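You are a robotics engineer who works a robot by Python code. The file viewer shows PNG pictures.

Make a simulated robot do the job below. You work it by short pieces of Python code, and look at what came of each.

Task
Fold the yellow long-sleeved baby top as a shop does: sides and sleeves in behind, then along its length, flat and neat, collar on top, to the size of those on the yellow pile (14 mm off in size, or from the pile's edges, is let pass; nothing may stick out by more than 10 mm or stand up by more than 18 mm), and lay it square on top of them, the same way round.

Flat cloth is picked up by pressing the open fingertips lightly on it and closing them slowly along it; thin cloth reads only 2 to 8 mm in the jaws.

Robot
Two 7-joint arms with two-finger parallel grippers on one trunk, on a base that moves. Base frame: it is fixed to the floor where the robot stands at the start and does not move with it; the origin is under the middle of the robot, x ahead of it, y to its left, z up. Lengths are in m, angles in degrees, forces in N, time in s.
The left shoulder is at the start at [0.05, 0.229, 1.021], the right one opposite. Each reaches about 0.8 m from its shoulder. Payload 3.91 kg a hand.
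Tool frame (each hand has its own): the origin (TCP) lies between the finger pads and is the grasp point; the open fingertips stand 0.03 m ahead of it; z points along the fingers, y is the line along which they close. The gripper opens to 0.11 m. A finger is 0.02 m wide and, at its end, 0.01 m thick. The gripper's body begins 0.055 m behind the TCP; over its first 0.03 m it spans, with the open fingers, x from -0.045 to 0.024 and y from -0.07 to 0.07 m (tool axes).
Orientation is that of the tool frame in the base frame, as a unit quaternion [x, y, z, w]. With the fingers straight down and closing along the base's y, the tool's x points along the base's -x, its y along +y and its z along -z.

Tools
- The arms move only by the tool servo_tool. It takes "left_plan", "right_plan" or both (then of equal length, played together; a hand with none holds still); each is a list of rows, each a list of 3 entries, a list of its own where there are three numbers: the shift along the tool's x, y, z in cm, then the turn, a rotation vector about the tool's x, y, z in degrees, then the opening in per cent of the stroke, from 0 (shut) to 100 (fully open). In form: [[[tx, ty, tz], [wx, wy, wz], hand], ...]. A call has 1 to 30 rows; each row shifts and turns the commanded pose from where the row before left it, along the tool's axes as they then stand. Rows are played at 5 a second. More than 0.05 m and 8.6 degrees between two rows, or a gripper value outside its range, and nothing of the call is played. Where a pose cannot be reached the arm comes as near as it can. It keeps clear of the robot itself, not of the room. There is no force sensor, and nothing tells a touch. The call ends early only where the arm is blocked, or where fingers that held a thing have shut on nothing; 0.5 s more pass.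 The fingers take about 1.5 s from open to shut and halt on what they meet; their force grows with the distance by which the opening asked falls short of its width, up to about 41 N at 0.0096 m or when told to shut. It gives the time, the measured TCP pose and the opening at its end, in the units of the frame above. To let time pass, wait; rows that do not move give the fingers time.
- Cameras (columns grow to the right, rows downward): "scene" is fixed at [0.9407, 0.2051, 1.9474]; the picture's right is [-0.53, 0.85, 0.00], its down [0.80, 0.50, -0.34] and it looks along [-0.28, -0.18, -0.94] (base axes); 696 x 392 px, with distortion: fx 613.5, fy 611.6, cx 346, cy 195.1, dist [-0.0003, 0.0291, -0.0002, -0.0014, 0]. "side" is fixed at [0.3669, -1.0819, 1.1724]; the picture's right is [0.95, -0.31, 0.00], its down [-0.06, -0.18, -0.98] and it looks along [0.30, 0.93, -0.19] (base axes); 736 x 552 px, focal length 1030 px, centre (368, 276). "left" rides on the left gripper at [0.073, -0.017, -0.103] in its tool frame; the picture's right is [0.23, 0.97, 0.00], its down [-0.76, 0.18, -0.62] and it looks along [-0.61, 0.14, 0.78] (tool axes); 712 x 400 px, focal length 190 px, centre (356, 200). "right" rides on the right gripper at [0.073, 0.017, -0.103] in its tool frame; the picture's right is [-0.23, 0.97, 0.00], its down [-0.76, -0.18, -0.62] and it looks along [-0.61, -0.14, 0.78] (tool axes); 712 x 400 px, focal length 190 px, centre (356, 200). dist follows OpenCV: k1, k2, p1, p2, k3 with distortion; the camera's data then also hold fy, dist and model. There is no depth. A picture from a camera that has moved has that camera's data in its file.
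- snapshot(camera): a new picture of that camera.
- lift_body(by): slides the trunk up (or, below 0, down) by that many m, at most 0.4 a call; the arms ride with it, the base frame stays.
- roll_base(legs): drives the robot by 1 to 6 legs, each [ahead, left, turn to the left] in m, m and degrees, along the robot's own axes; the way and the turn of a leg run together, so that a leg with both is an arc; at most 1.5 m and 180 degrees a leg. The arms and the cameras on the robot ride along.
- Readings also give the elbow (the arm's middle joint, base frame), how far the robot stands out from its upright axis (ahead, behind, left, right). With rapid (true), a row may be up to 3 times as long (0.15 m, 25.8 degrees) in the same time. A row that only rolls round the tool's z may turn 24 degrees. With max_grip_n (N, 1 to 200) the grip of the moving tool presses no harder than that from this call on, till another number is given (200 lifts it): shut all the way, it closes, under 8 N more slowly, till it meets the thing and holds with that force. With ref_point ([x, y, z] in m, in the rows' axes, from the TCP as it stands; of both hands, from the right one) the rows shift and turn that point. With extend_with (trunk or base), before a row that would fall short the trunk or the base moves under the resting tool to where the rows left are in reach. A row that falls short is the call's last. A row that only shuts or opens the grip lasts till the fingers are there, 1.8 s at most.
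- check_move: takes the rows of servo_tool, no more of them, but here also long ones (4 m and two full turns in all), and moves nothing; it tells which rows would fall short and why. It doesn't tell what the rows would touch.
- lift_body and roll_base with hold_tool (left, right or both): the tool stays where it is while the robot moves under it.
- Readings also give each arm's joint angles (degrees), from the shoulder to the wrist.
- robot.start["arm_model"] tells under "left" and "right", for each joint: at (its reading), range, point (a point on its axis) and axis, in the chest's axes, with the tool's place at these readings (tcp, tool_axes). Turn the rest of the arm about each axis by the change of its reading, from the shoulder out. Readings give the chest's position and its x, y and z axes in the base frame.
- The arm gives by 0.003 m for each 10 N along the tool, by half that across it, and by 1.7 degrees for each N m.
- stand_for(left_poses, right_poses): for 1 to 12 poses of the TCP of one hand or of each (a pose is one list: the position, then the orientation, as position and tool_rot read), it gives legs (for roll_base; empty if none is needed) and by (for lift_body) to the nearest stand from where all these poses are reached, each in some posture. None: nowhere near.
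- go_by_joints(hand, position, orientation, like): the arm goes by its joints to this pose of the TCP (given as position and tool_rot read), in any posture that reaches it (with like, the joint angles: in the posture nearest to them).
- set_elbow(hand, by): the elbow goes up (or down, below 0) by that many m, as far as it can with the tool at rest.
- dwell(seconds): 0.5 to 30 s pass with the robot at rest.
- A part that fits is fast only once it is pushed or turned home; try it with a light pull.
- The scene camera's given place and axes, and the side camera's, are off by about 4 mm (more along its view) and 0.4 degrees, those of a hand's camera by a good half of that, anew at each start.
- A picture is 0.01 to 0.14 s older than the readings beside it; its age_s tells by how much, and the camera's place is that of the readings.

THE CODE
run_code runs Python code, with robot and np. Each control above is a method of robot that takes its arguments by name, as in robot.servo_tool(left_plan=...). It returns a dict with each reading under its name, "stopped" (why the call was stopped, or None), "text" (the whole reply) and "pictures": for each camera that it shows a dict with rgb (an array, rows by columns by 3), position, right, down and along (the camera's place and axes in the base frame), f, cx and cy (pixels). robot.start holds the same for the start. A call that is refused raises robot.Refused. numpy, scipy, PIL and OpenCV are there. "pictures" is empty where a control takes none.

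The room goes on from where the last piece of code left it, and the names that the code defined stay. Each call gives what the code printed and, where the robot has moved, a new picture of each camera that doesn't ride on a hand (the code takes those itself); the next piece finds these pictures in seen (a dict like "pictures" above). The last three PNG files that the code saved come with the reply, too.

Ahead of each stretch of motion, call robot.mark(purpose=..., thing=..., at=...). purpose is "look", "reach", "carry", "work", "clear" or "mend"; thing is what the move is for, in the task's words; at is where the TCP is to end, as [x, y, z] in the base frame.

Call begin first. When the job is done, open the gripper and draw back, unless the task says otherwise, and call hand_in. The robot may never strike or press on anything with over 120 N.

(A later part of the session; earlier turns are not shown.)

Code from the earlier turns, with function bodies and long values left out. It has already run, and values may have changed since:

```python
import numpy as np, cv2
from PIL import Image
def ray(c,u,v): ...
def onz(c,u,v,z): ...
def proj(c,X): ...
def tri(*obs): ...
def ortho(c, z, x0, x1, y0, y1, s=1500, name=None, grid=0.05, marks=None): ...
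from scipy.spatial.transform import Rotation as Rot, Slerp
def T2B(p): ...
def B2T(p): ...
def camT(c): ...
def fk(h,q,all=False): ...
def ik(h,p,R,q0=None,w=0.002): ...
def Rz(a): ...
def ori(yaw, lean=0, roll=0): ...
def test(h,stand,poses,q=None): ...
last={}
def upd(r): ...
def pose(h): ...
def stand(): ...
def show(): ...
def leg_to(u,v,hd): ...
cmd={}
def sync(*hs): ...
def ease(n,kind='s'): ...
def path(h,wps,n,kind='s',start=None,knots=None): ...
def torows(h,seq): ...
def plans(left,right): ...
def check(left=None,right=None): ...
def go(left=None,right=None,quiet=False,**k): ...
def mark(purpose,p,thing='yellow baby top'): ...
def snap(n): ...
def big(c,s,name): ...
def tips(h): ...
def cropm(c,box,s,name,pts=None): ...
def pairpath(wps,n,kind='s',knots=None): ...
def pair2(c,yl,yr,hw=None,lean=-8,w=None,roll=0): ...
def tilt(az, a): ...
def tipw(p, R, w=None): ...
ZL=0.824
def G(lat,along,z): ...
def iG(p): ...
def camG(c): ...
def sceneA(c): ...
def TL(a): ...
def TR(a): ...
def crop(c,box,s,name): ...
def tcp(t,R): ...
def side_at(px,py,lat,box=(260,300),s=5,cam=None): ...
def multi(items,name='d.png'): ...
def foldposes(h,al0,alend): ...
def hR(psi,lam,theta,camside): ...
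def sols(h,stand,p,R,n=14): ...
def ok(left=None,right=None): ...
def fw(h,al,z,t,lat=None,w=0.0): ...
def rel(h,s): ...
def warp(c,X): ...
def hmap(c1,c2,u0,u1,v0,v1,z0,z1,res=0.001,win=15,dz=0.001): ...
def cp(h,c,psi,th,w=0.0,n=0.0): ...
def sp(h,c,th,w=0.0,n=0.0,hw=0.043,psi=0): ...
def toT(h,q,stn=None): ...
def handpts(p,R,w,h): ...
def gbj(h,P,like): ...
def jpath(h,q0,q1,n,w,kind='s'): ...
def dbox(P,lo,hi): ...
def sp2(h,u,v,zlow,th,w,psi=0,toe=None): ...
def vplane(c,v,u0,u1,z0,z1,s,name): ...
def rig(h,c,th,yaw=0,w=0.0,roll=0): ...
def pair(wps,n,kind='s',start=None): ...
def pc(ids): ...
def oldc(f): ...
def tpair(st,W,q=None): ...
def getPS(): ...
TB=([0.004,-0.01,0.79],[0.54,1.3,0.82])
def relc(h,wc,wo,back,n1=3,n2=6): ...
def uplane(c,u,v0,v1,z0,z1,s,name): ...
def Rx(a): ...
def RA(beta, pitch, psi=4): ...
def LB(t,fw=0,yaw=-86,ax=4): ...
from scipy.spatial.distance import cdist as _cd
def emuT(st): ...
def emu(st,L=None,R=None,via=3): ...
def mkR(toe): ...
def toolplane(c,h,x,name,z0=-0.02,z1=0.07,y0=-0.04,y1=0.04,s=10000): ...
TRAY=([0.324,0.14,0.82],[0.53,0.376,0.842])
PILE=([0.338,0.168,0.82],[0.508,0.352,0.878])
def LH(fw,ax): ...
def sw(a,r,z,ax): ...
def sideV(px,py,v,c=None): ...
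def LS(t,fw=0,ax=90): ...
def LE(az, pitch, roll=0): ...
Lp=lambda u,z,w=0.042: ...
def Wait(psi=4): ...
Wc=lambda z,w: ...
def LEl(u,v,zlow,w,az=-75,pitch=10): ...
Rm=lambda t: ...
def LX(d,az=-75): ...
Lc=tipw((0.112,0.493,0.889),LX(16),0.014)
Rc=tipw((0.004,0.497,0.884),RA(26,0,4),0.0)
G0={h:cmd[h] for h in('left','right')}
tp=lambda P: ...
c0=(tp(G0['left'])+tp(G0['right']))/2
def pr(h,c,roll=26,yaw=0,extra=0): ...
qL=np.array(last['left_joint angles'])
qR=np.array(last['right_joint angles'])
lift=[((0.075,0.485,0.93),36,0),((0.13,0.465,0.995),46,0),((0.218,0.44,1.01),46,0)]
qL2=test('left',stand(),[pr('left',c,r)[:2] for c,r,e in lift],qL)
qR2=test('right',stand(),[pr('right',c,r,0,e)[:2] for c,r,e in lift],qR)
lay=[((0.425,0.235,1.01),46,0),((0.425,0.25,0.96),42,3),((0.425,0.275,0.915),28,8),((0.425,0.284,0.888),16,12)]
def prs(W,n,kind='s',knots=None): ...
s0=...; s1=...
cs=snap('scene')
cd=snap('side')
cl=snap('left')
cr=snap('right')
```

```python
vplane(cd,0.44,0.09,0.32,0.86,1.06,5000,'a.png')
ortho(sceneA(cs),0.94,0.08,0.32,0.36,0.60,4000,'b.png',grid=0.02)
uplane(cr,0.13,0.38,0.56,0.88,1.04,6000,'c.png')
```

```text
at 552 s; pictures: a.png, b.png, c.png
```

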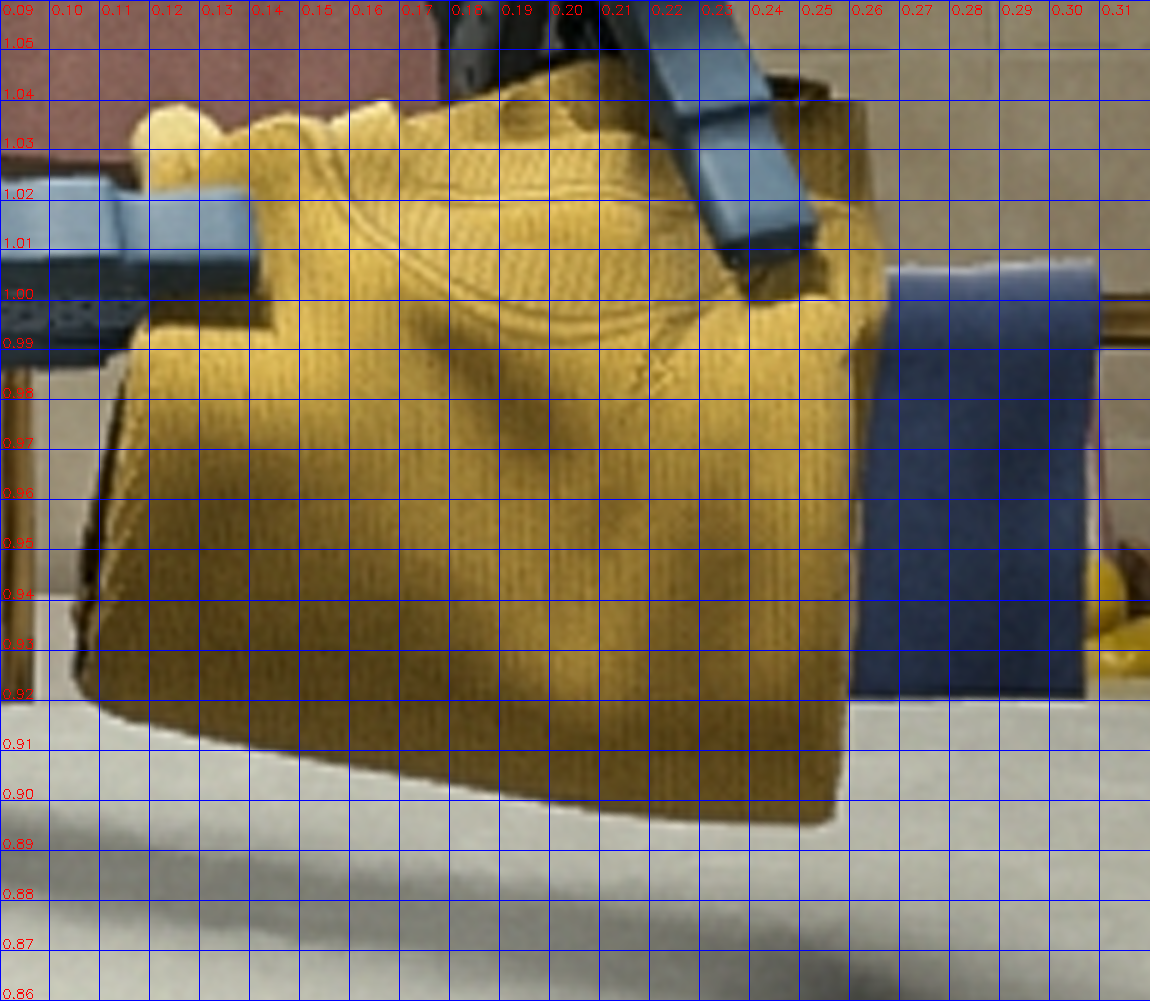

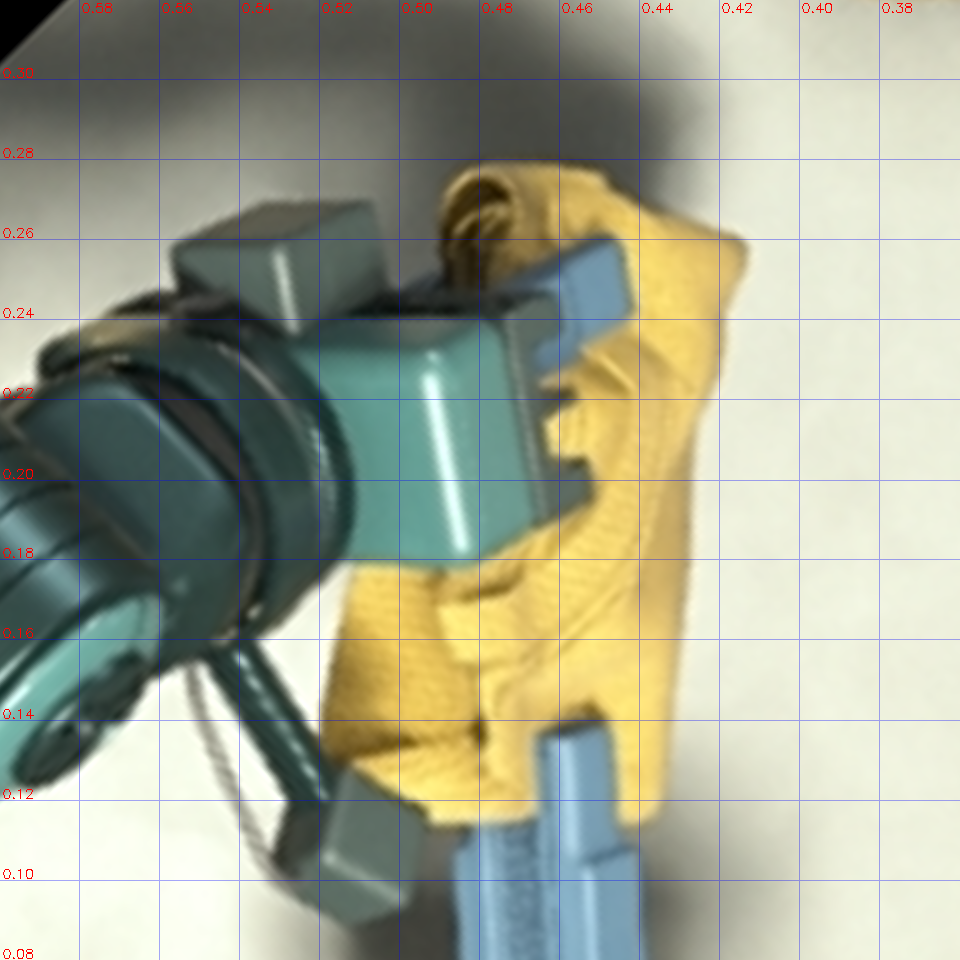

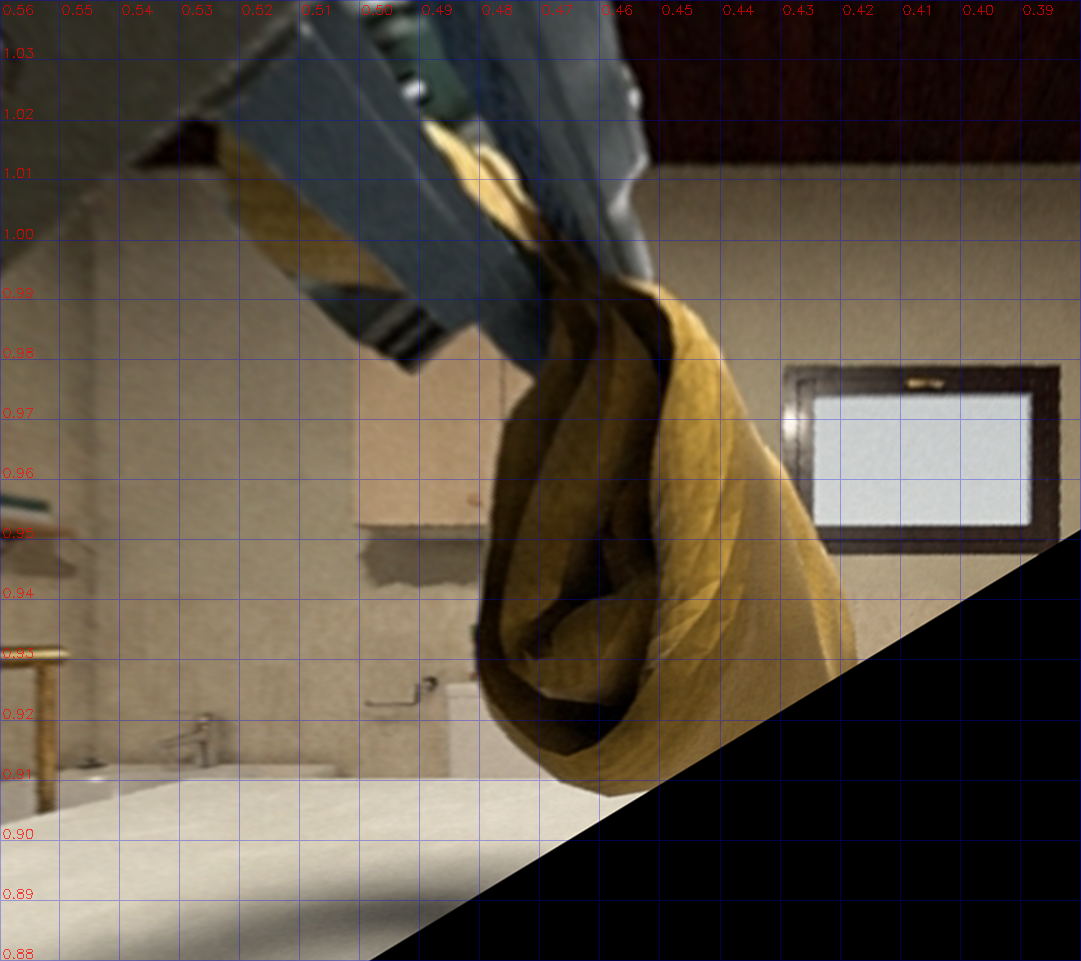

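```python
lg=leg_to(-0.270,0.325,stand()[2]); print(lg)
mark('carry',cmd['right'][0]+np.array([0.201,-0.259,0]),'folded yellow baby top')
r=upd(robot.roll_base(legs=[lg])); print(r['stopped']); show(); sync(); print(last['stands out'],last['left_elbow'],last['right_elbow'])
cs=snap('scene'); cd=snap('side'); cl=snap('left'); cr=snap('right')
big(cl,2,'a.png'); big(cr,2,'b.png'); crop(cd,(436,170,736,470),4,'c.png')
```

```text
[0.2720843454663893, -0.18230385927580828, 0.0]
None
t 554.3 stopped None stand [ -0.272   0.325 -18.      1.104]
left [0.4513 0.2308 1.0273] z [ 0.254 -0.667 -0.7  ] y [-0.048  0.714 -0.698] w 0.0083 [83.5, 17.7, -53.6, 41.9, 84.2, -68.8, 43.3]
right [0.3219 0.216  1.0019] z [0.998 0.063 0.02 ] y [-0.031  0.716 -0.698] w 0.0092 [69.9, 13.5, -85.0, 92.0, -20.5, -55.7, 45.7]
[0.74, 0.3, 0.38, 0.34] [0.7621, 0.13, 1.0819] [0.4557, -0.3741, 1.001]
at 555 s; pictures: scene, side, a.png, b.png, c.png
```

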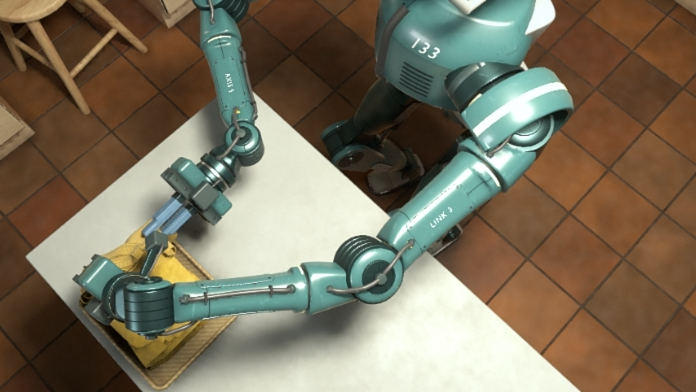

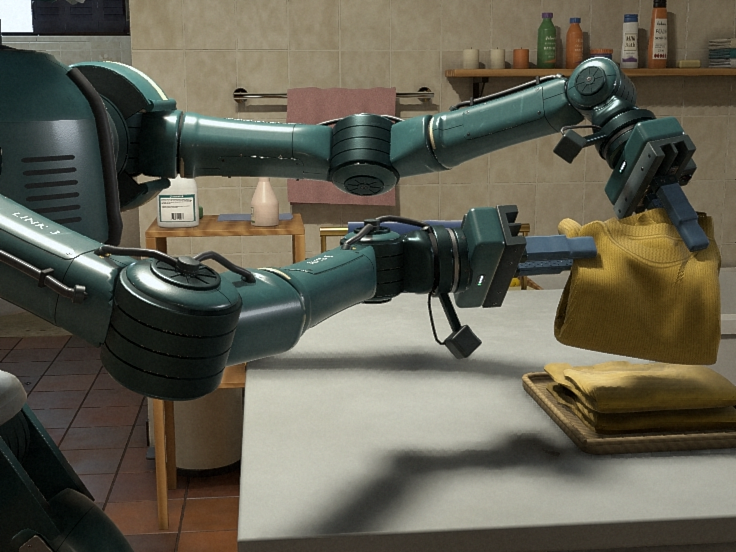

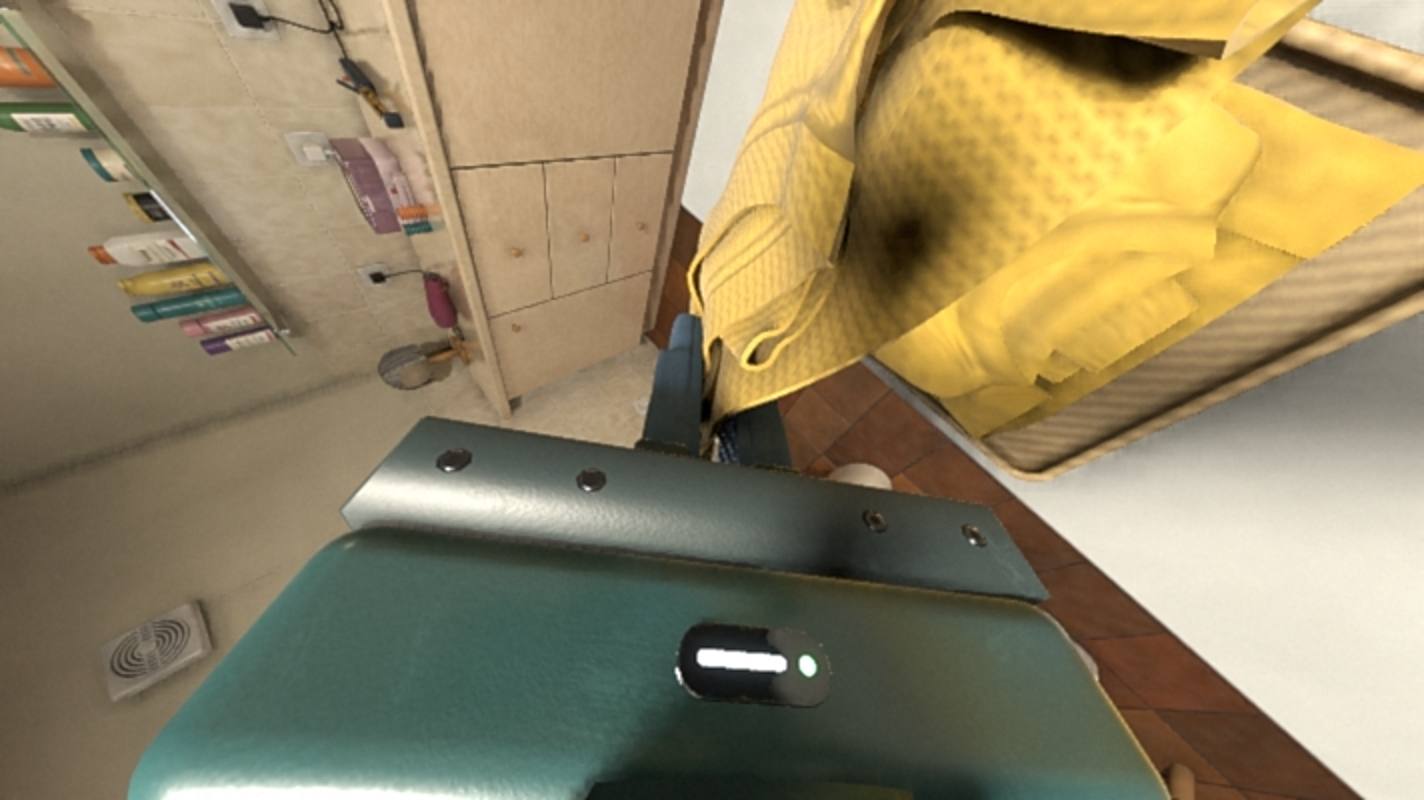

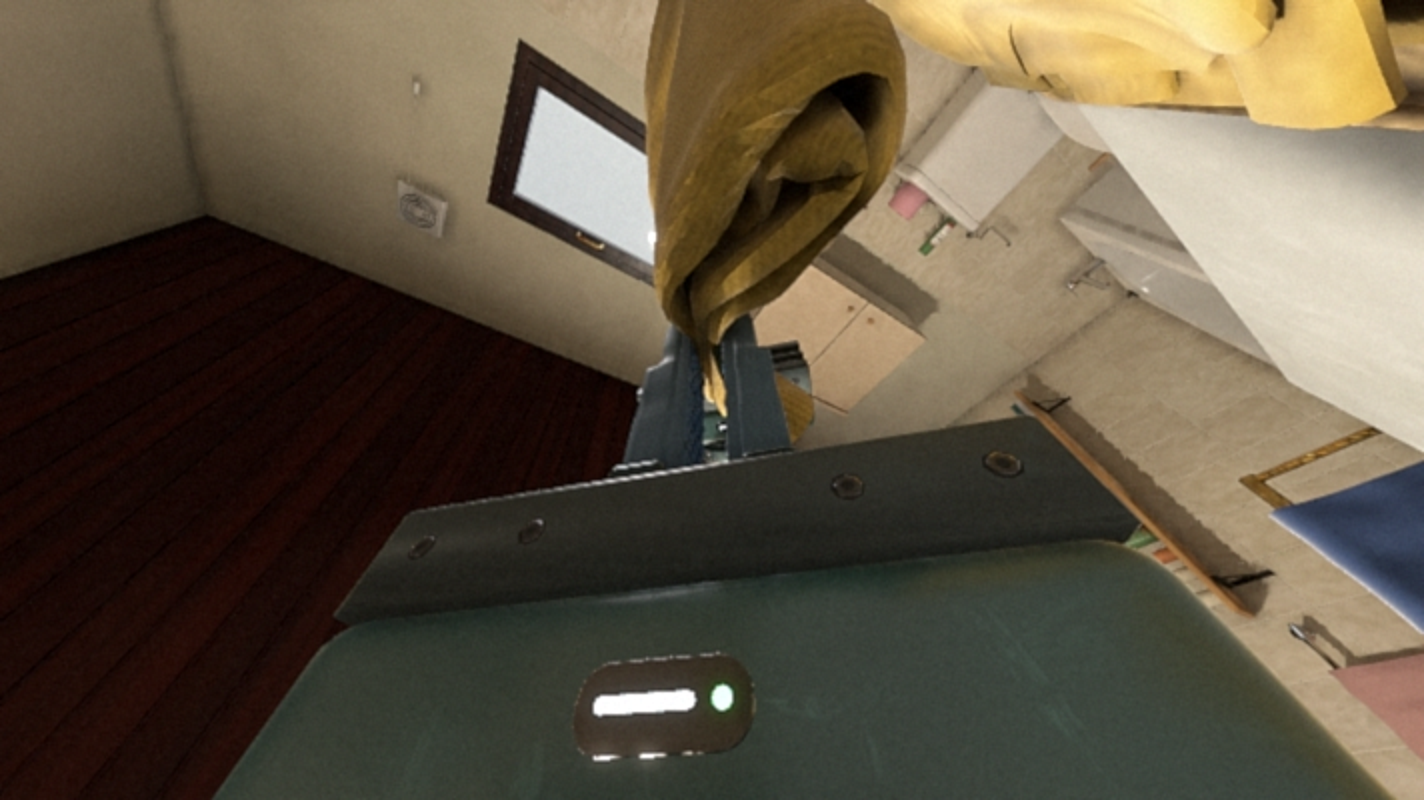

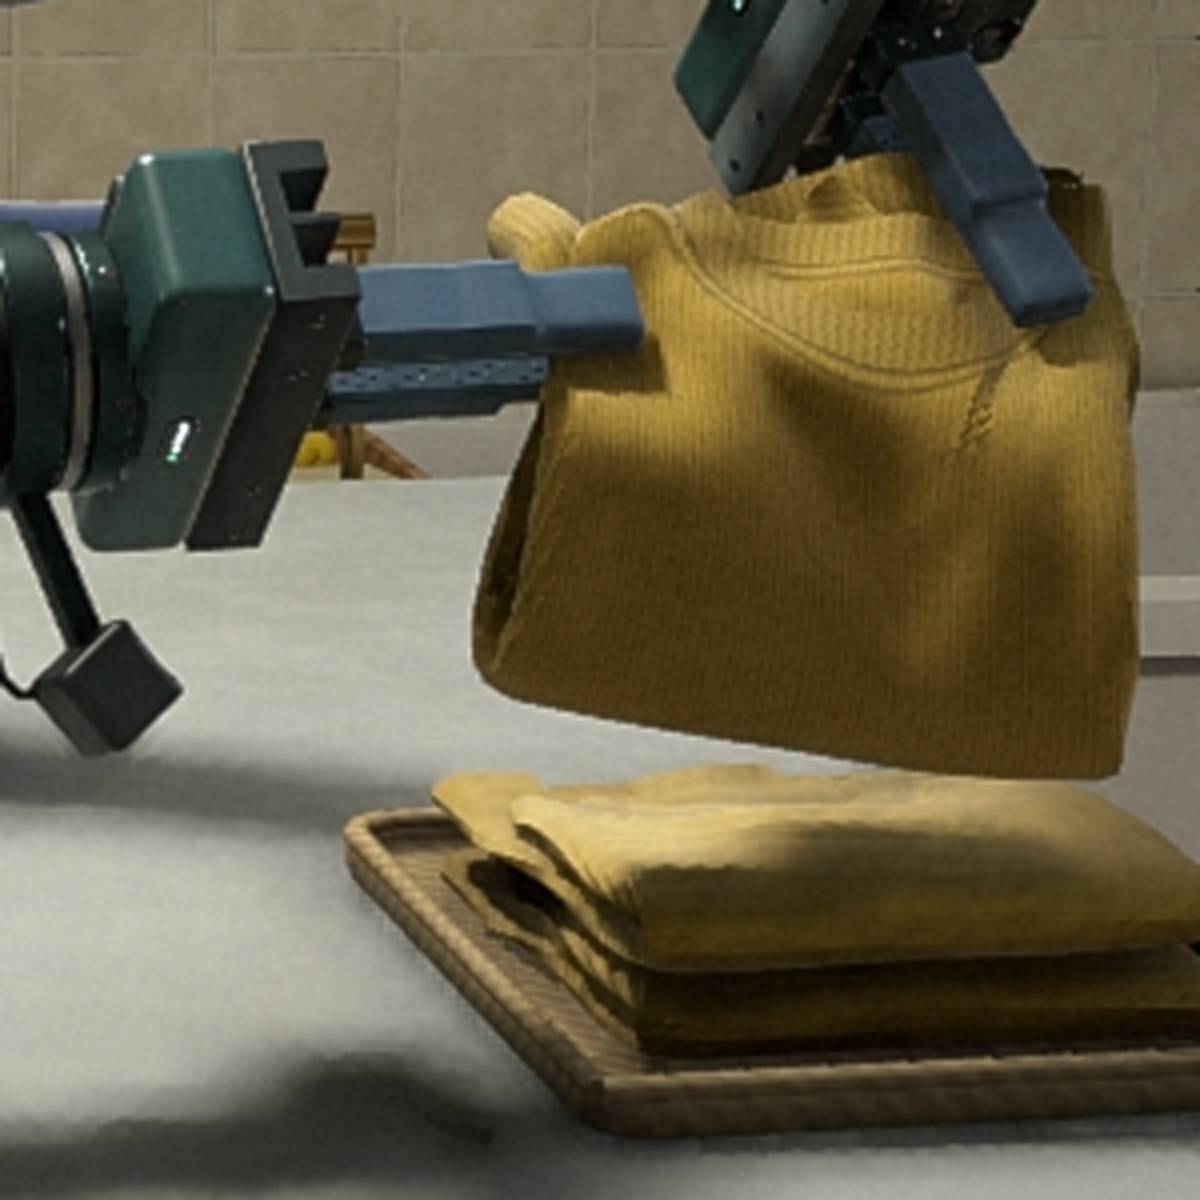

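```python
ortho(cl,0.866,0.30,0.56,0.20,0.42,4200,'a.png',grid=0.02)
for h in('left','right'):
    T_=tips(h); print(h,np.round(T_,3).tolist())
def over(c,pts,box,s,name):
    im=cv2.resize(np.array(c['rgb'])[box[1]:box[3],box[0]:box[2]],None,fx=s,fy=s,interpolation=cv2.INTER_CUBIC)
    for q in proj(c,np.array(pts)): cv2.circle(im,(int((q[0]+.5-box[0])*s),int((q[1]+.5-box[1])*s)),3,(255,0,0),-1)
    Image.fromarray(im).save(name)
over(sceneA(cs),np.r_[tips('left'),tips('right')],(70,180,230,340),7,'b.png')
vplane(cd,0.19,0.28,0.51,0.82,1.05,4800,'c.png')
```

```text
left [[0.469, 0.21, 1.011], [0.449, 0.206, 1.008], [0.469, 0.203, 1.018], [0.45, 0.199, 1.015], [0.468, 0.216, 1.005], [0.449, 0.212, 1.002], [0.468, 0.223, 0.998], [0.449, 0.219, 0.995]]
right [[0.351, 0.222, 1.013], [0.353, 0.208, 0.999], [0.352, 0.214, 1.02], [0.353, 0.2, 1.006], [0.351, 0.228, 1.006], [0.352, 0.214, 0.992], [0.351, 0.235, 0.999], [0.352, 0.221, 0.985]]
at 555 s; pictures: a.png, b.png, c.png
```

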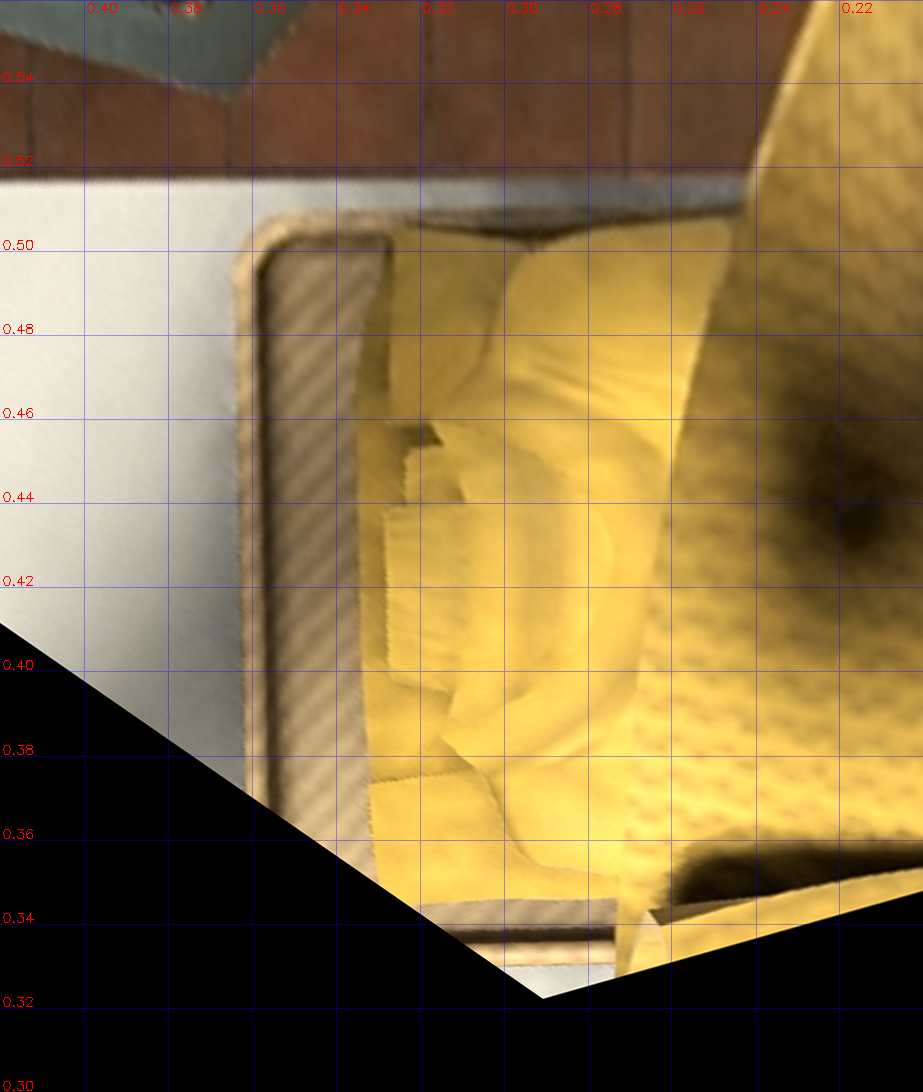

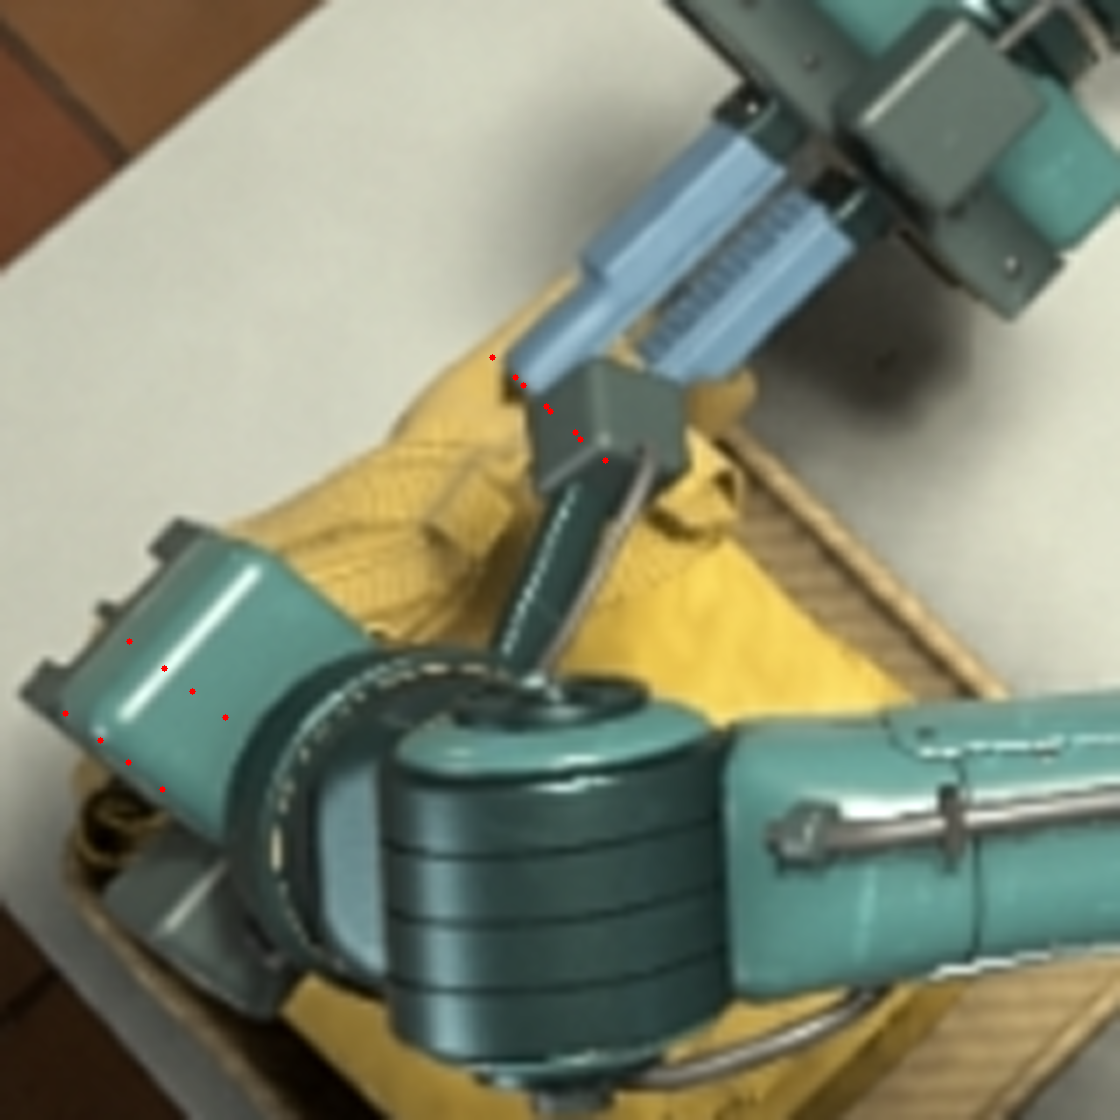

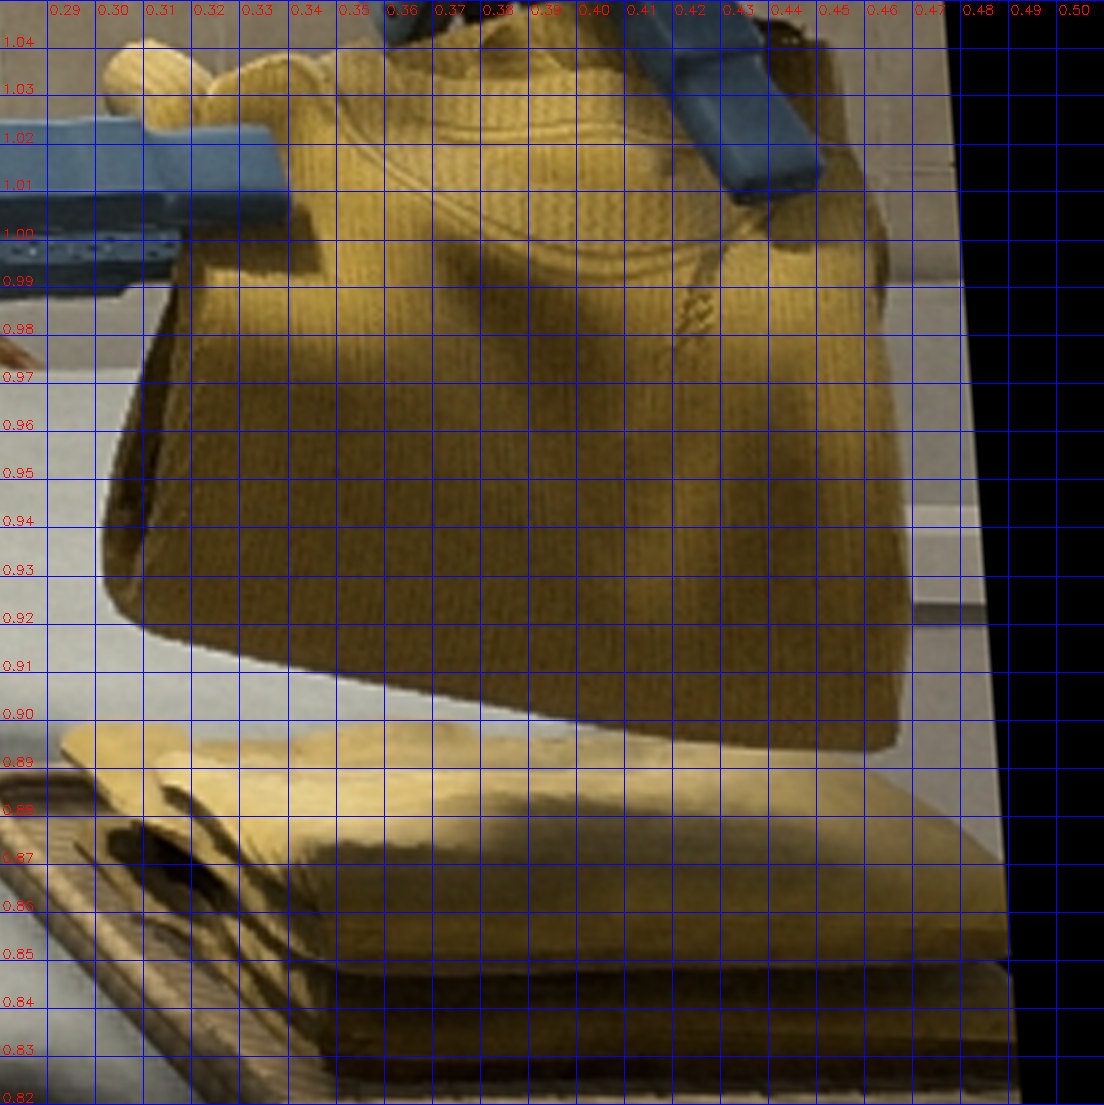

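```python
def pr2(h,c,roll,gam,slope,extra=0,droll=0):
    n=Rx(slope)@np.array([0,0,1.]); Q=Rot.from_rotvec(n*np.radians(gam)).as_matrix()
    t=np.array(c,float)+Q@Rx(roll-26)@(tp(G0[h])-c0)
    R=Q@Rx(roll+droll-26)@G0[h][1] if h=='left' else Q@RA(roll,extra,4)
    return tipw(t,R,0.0)
LAY=[((0.4225,0.193,0.985),46,6,85,1,0),((0.4235,0.192,0.966),46,6,80,3,0),((0.4235,0.222,0.953),42,6,58,5,0),((0.4235,0.254,0.930),32,6,35,8,2),((0.4235,0.274,0.908),21,6,15,10,5),((0.4235,0.2805,0.896),14,6,5,12,8)]
def pair2(W,n,kind='s'):
    c=[(tp(cmd['left'])+tp(cmd['right']))/2]+[np.array(w[0]) for w in W]; d=np.cumsum([np.linalg.norm(b-a)+1e-4 for a,b in zip(c,c[1:])]); kn=d/d[-1]
    return [path(h,[pr2(h,*w) for w in W],n,kind,knots=kn) for h in('left','right')]
s0,s1=pair2(LAY[:3],14)
check(s0,s1)
for w in LAY:
    a=pr2('left',*w);b=pr2('right',*w); PL=handpts(a[0],a[1],0.009,'left'); PR=handpts(b[0],b[1],0.009,'right')
    print(np.round(tp(a),3),np.round(tp(b),3),'L tb %.3f tray %.3f pile %.3f| R tb %.3f tray %.3f pile %.3f'%(dbox(PL,*TB),dbox(PL,*TRAY),dbox(PL,*PILE),dbox(PR,*TB),dbox(PR,*TRAY),dbox(PR,*PILE)))
a,b=pair2(LAY,28); check(a,b)
```

```text
left_plan 14 max step cm 0.9 deg 1.3
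right_plan 14 max step cm 0.8 deg 1.2
every row is in reach
[0.476 0.191 0.992] [0.369 0.195 0.978] L tb 0.157 tray 0.135 pile 0.099| R tb 0.048 tray 0.069 pile 0.055
[0.477 0.19  0.973] [0.37  0.194 0.959] L tb 0.138 tray 0.116 pile 0.080| R tb 0.035 tray 0.058 pile 0.052
[0.477 0.222 0.96 ] [0.37  0.222 0.946] L tb 0.124 tray 0.102 pile 0.066| R tb 0.034 tray 0.053 pile 0.048
[0.477 0.256 0.936] [0.37  0.252 0.924] L tb 0.097 tray 0.075 pile 0.039| R tb 0.031 tray 0.048 pile 0.026
[0.477 0.278 0.912] [0.37  0.27  0.904] L tb 0.062 tray 0.040 pile 0.016| R tb 0.022 tray 0.041 pile 0.005
[0.477 0.285 0.899] [0.37  0.276 0.893] L tb 0.044 tray 0.022 pile 0.004| R tb 0.016 tray 0.031 pile 0.000
left_plan 28 max step cm 1.1 deg 1.8
right_plan 28 max step cm 0.9 deg 2.6
every row is in reach
at 559 s; pictures: scene, side
```

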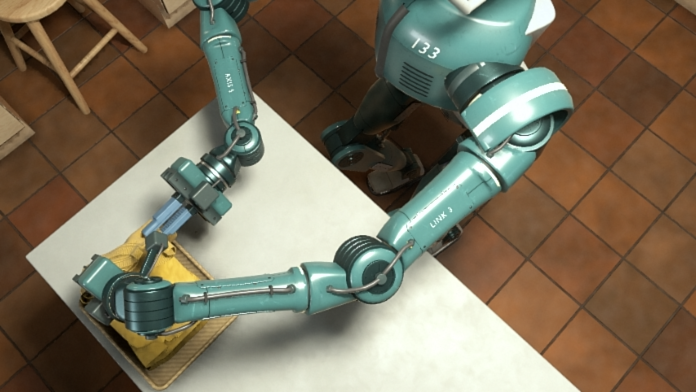

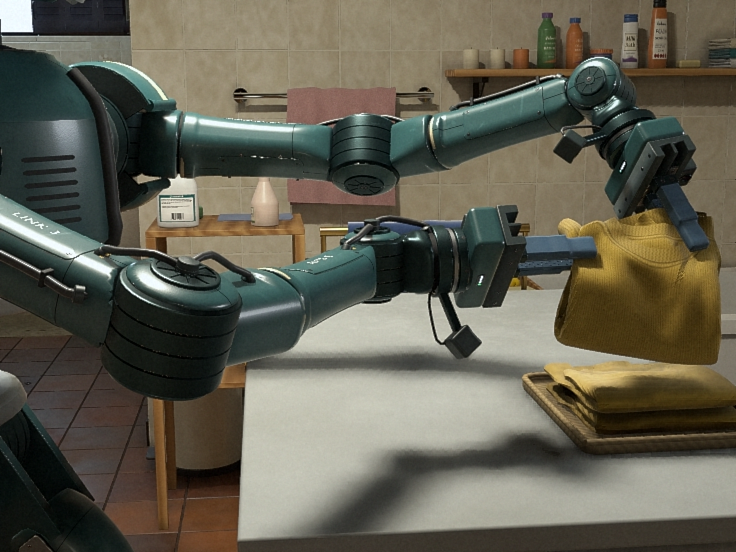

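```python
LAY=[((0.4225,0.199,0.985),46,10,48,1,0),((0.4235,0.198,0.966),46,11,46,3,0),((0.4235,0.225,0.953),42,9.5,38,5,0),((0.4235,0.255,0.930),32,8,25,8,2),((0.4235,0.274,0.908),21,7,10,10,5),((0.4235,0.2805,0.896),14,6.5,3,12,8)]
s0,s1=pair2(LAY[:3],14); ok(s0,s1)
print(min(dbox(handpts(b[0],b[1],0.01,'right'),*TB) for b in s1))
mark('carry',pr2('right',*LAY[-1])[0],'folded yellow baby top onto the yellow pile'); go(s0,s1)
cs=snap('scene'); cd=snap('side'); cl=snap('left'); cr=snap('right')
ortho(sceneA(cs),0.88,0.29,0.57,0.11,0.41,3400,'a.png',grid=0.02); big(cr,2,'b.png'); crop(cd,(480,220,736,470),5,'c.png')
```

```text
0.02768356678614592
left off mm [ 0.3 -0.1  0.4] deg 0.3 w 0.0083
right off mm [-0.  -0.   0.3] deg 0.3 w 0.0092
at 562 s; pictures: scene, side, a.png, b.png, c.png
```

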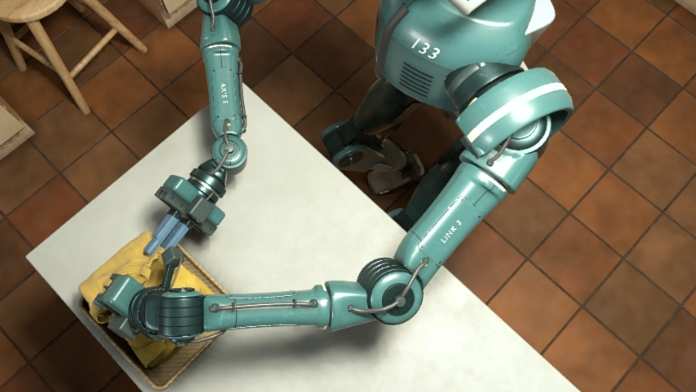

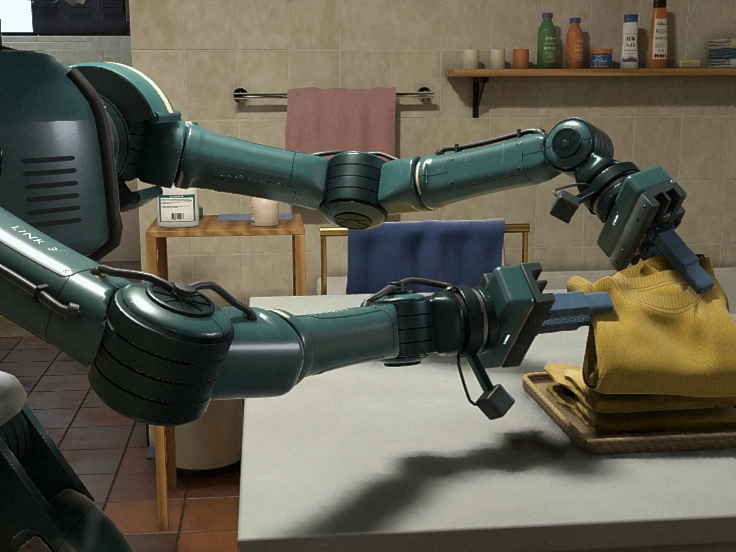

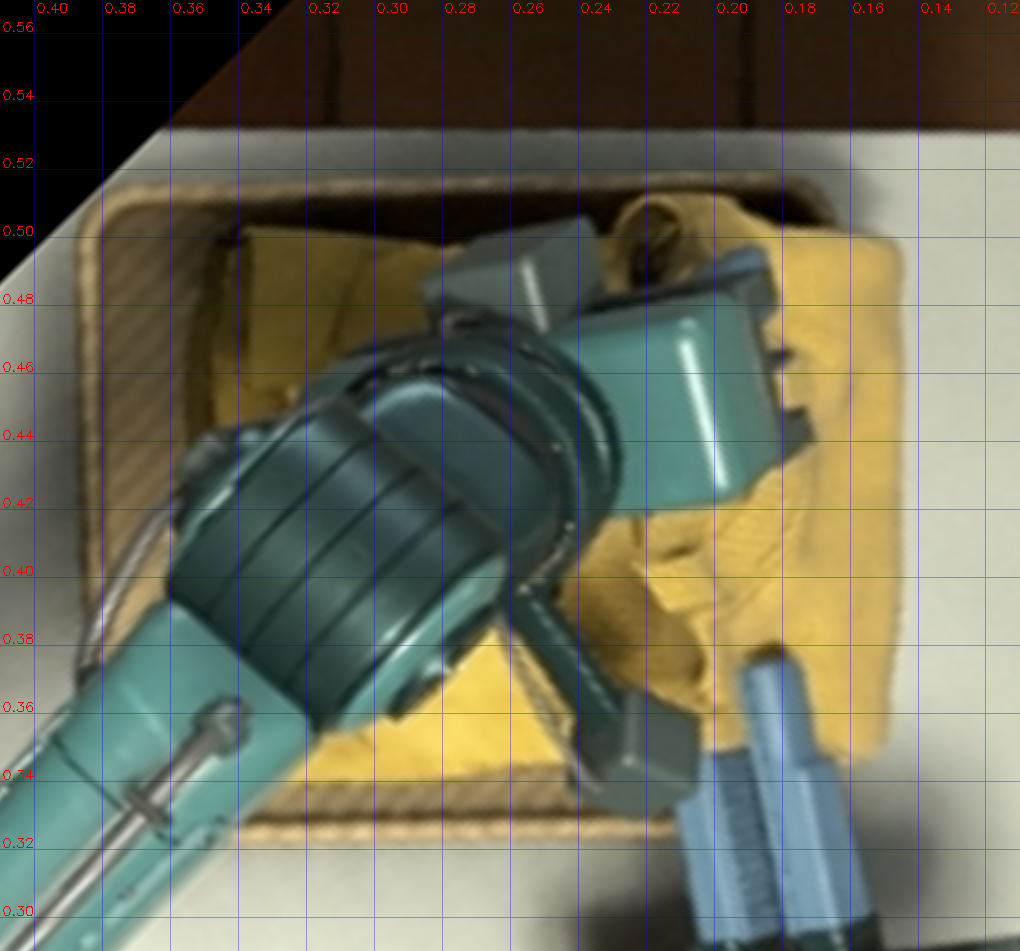

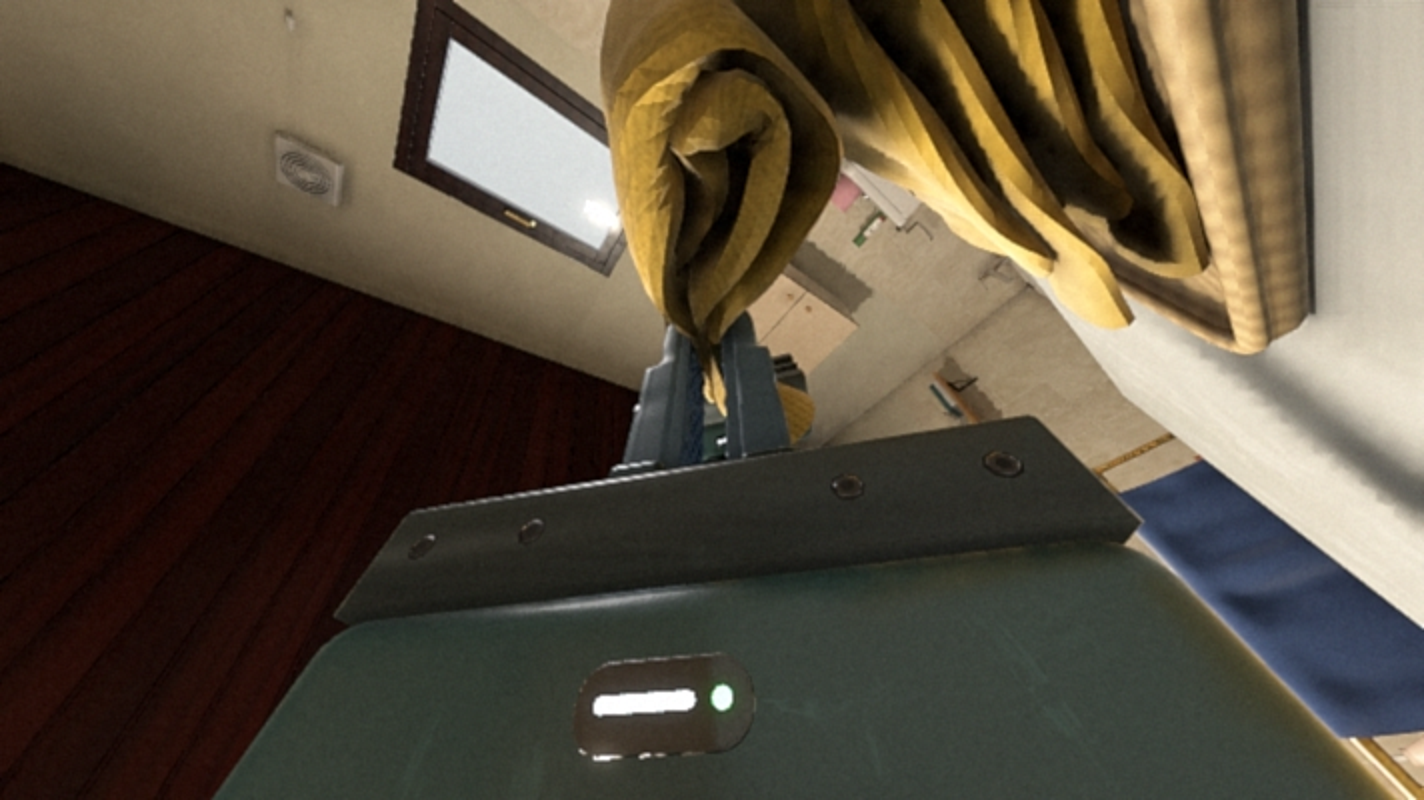

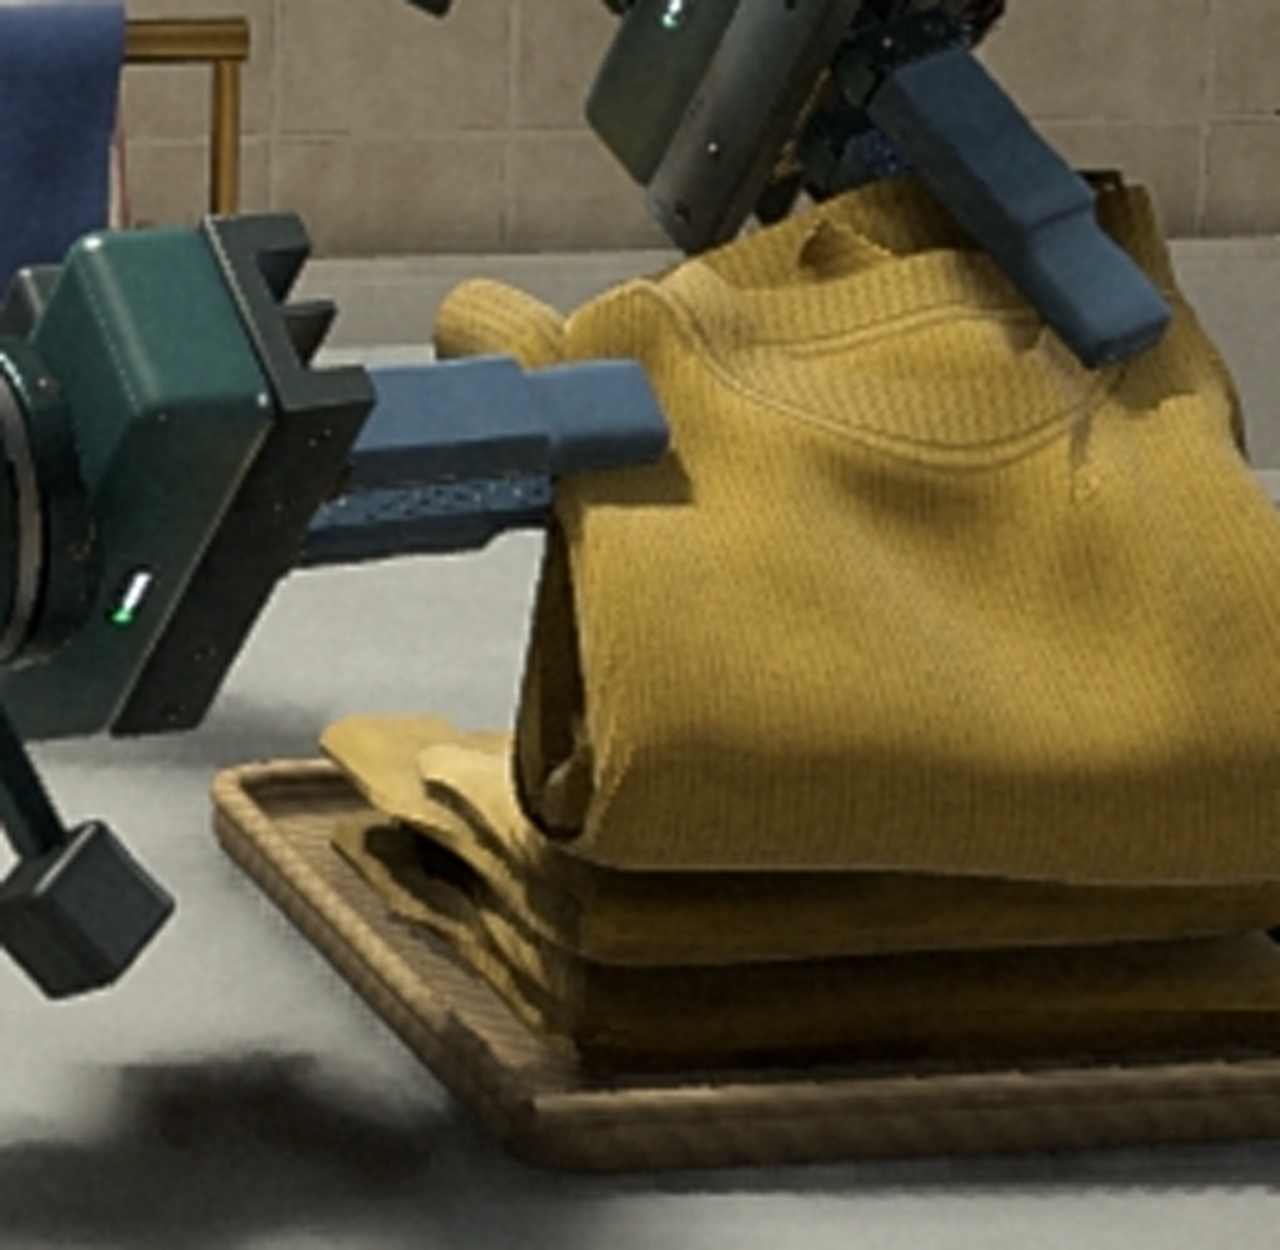

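```python
s0,s1=pair2(LAY[3:],14); ok(s0,s1)
print(min(dbox(handpts(b[0],b[1],0.01,'right'),*TB) for b in s1))
mark('carry',s1[-1][0],'folded yellow baby top onto the yellow pile'); go(s0,s1); print(last['left_elbow'],last['right_elbow'])
cs=snap('scene'); cd=snap('side'); cl=snap('left'); cr=snap('right')
ortho(sceneA(cs),0.885,0.29,0.57,0.11,0.41,3400,'a.png',grid=0.02); big(cr,2,'b.png'); crop(cd,(480,260,736,470),5,'c.png')
```

```text
0.016856457708927186
left off mm [ 0.1 -0.4 -0.2] deg 0.3 w 0.0083
right off mm [ 0.3 -0.6  0.5] deg 0.3 w 0.0092
[0.741, 0.2081, 0.9629] [0.4929, -0.3349, 1.024]
at 567 s; pictures: scene, side, a.png, b.png, c.png
```

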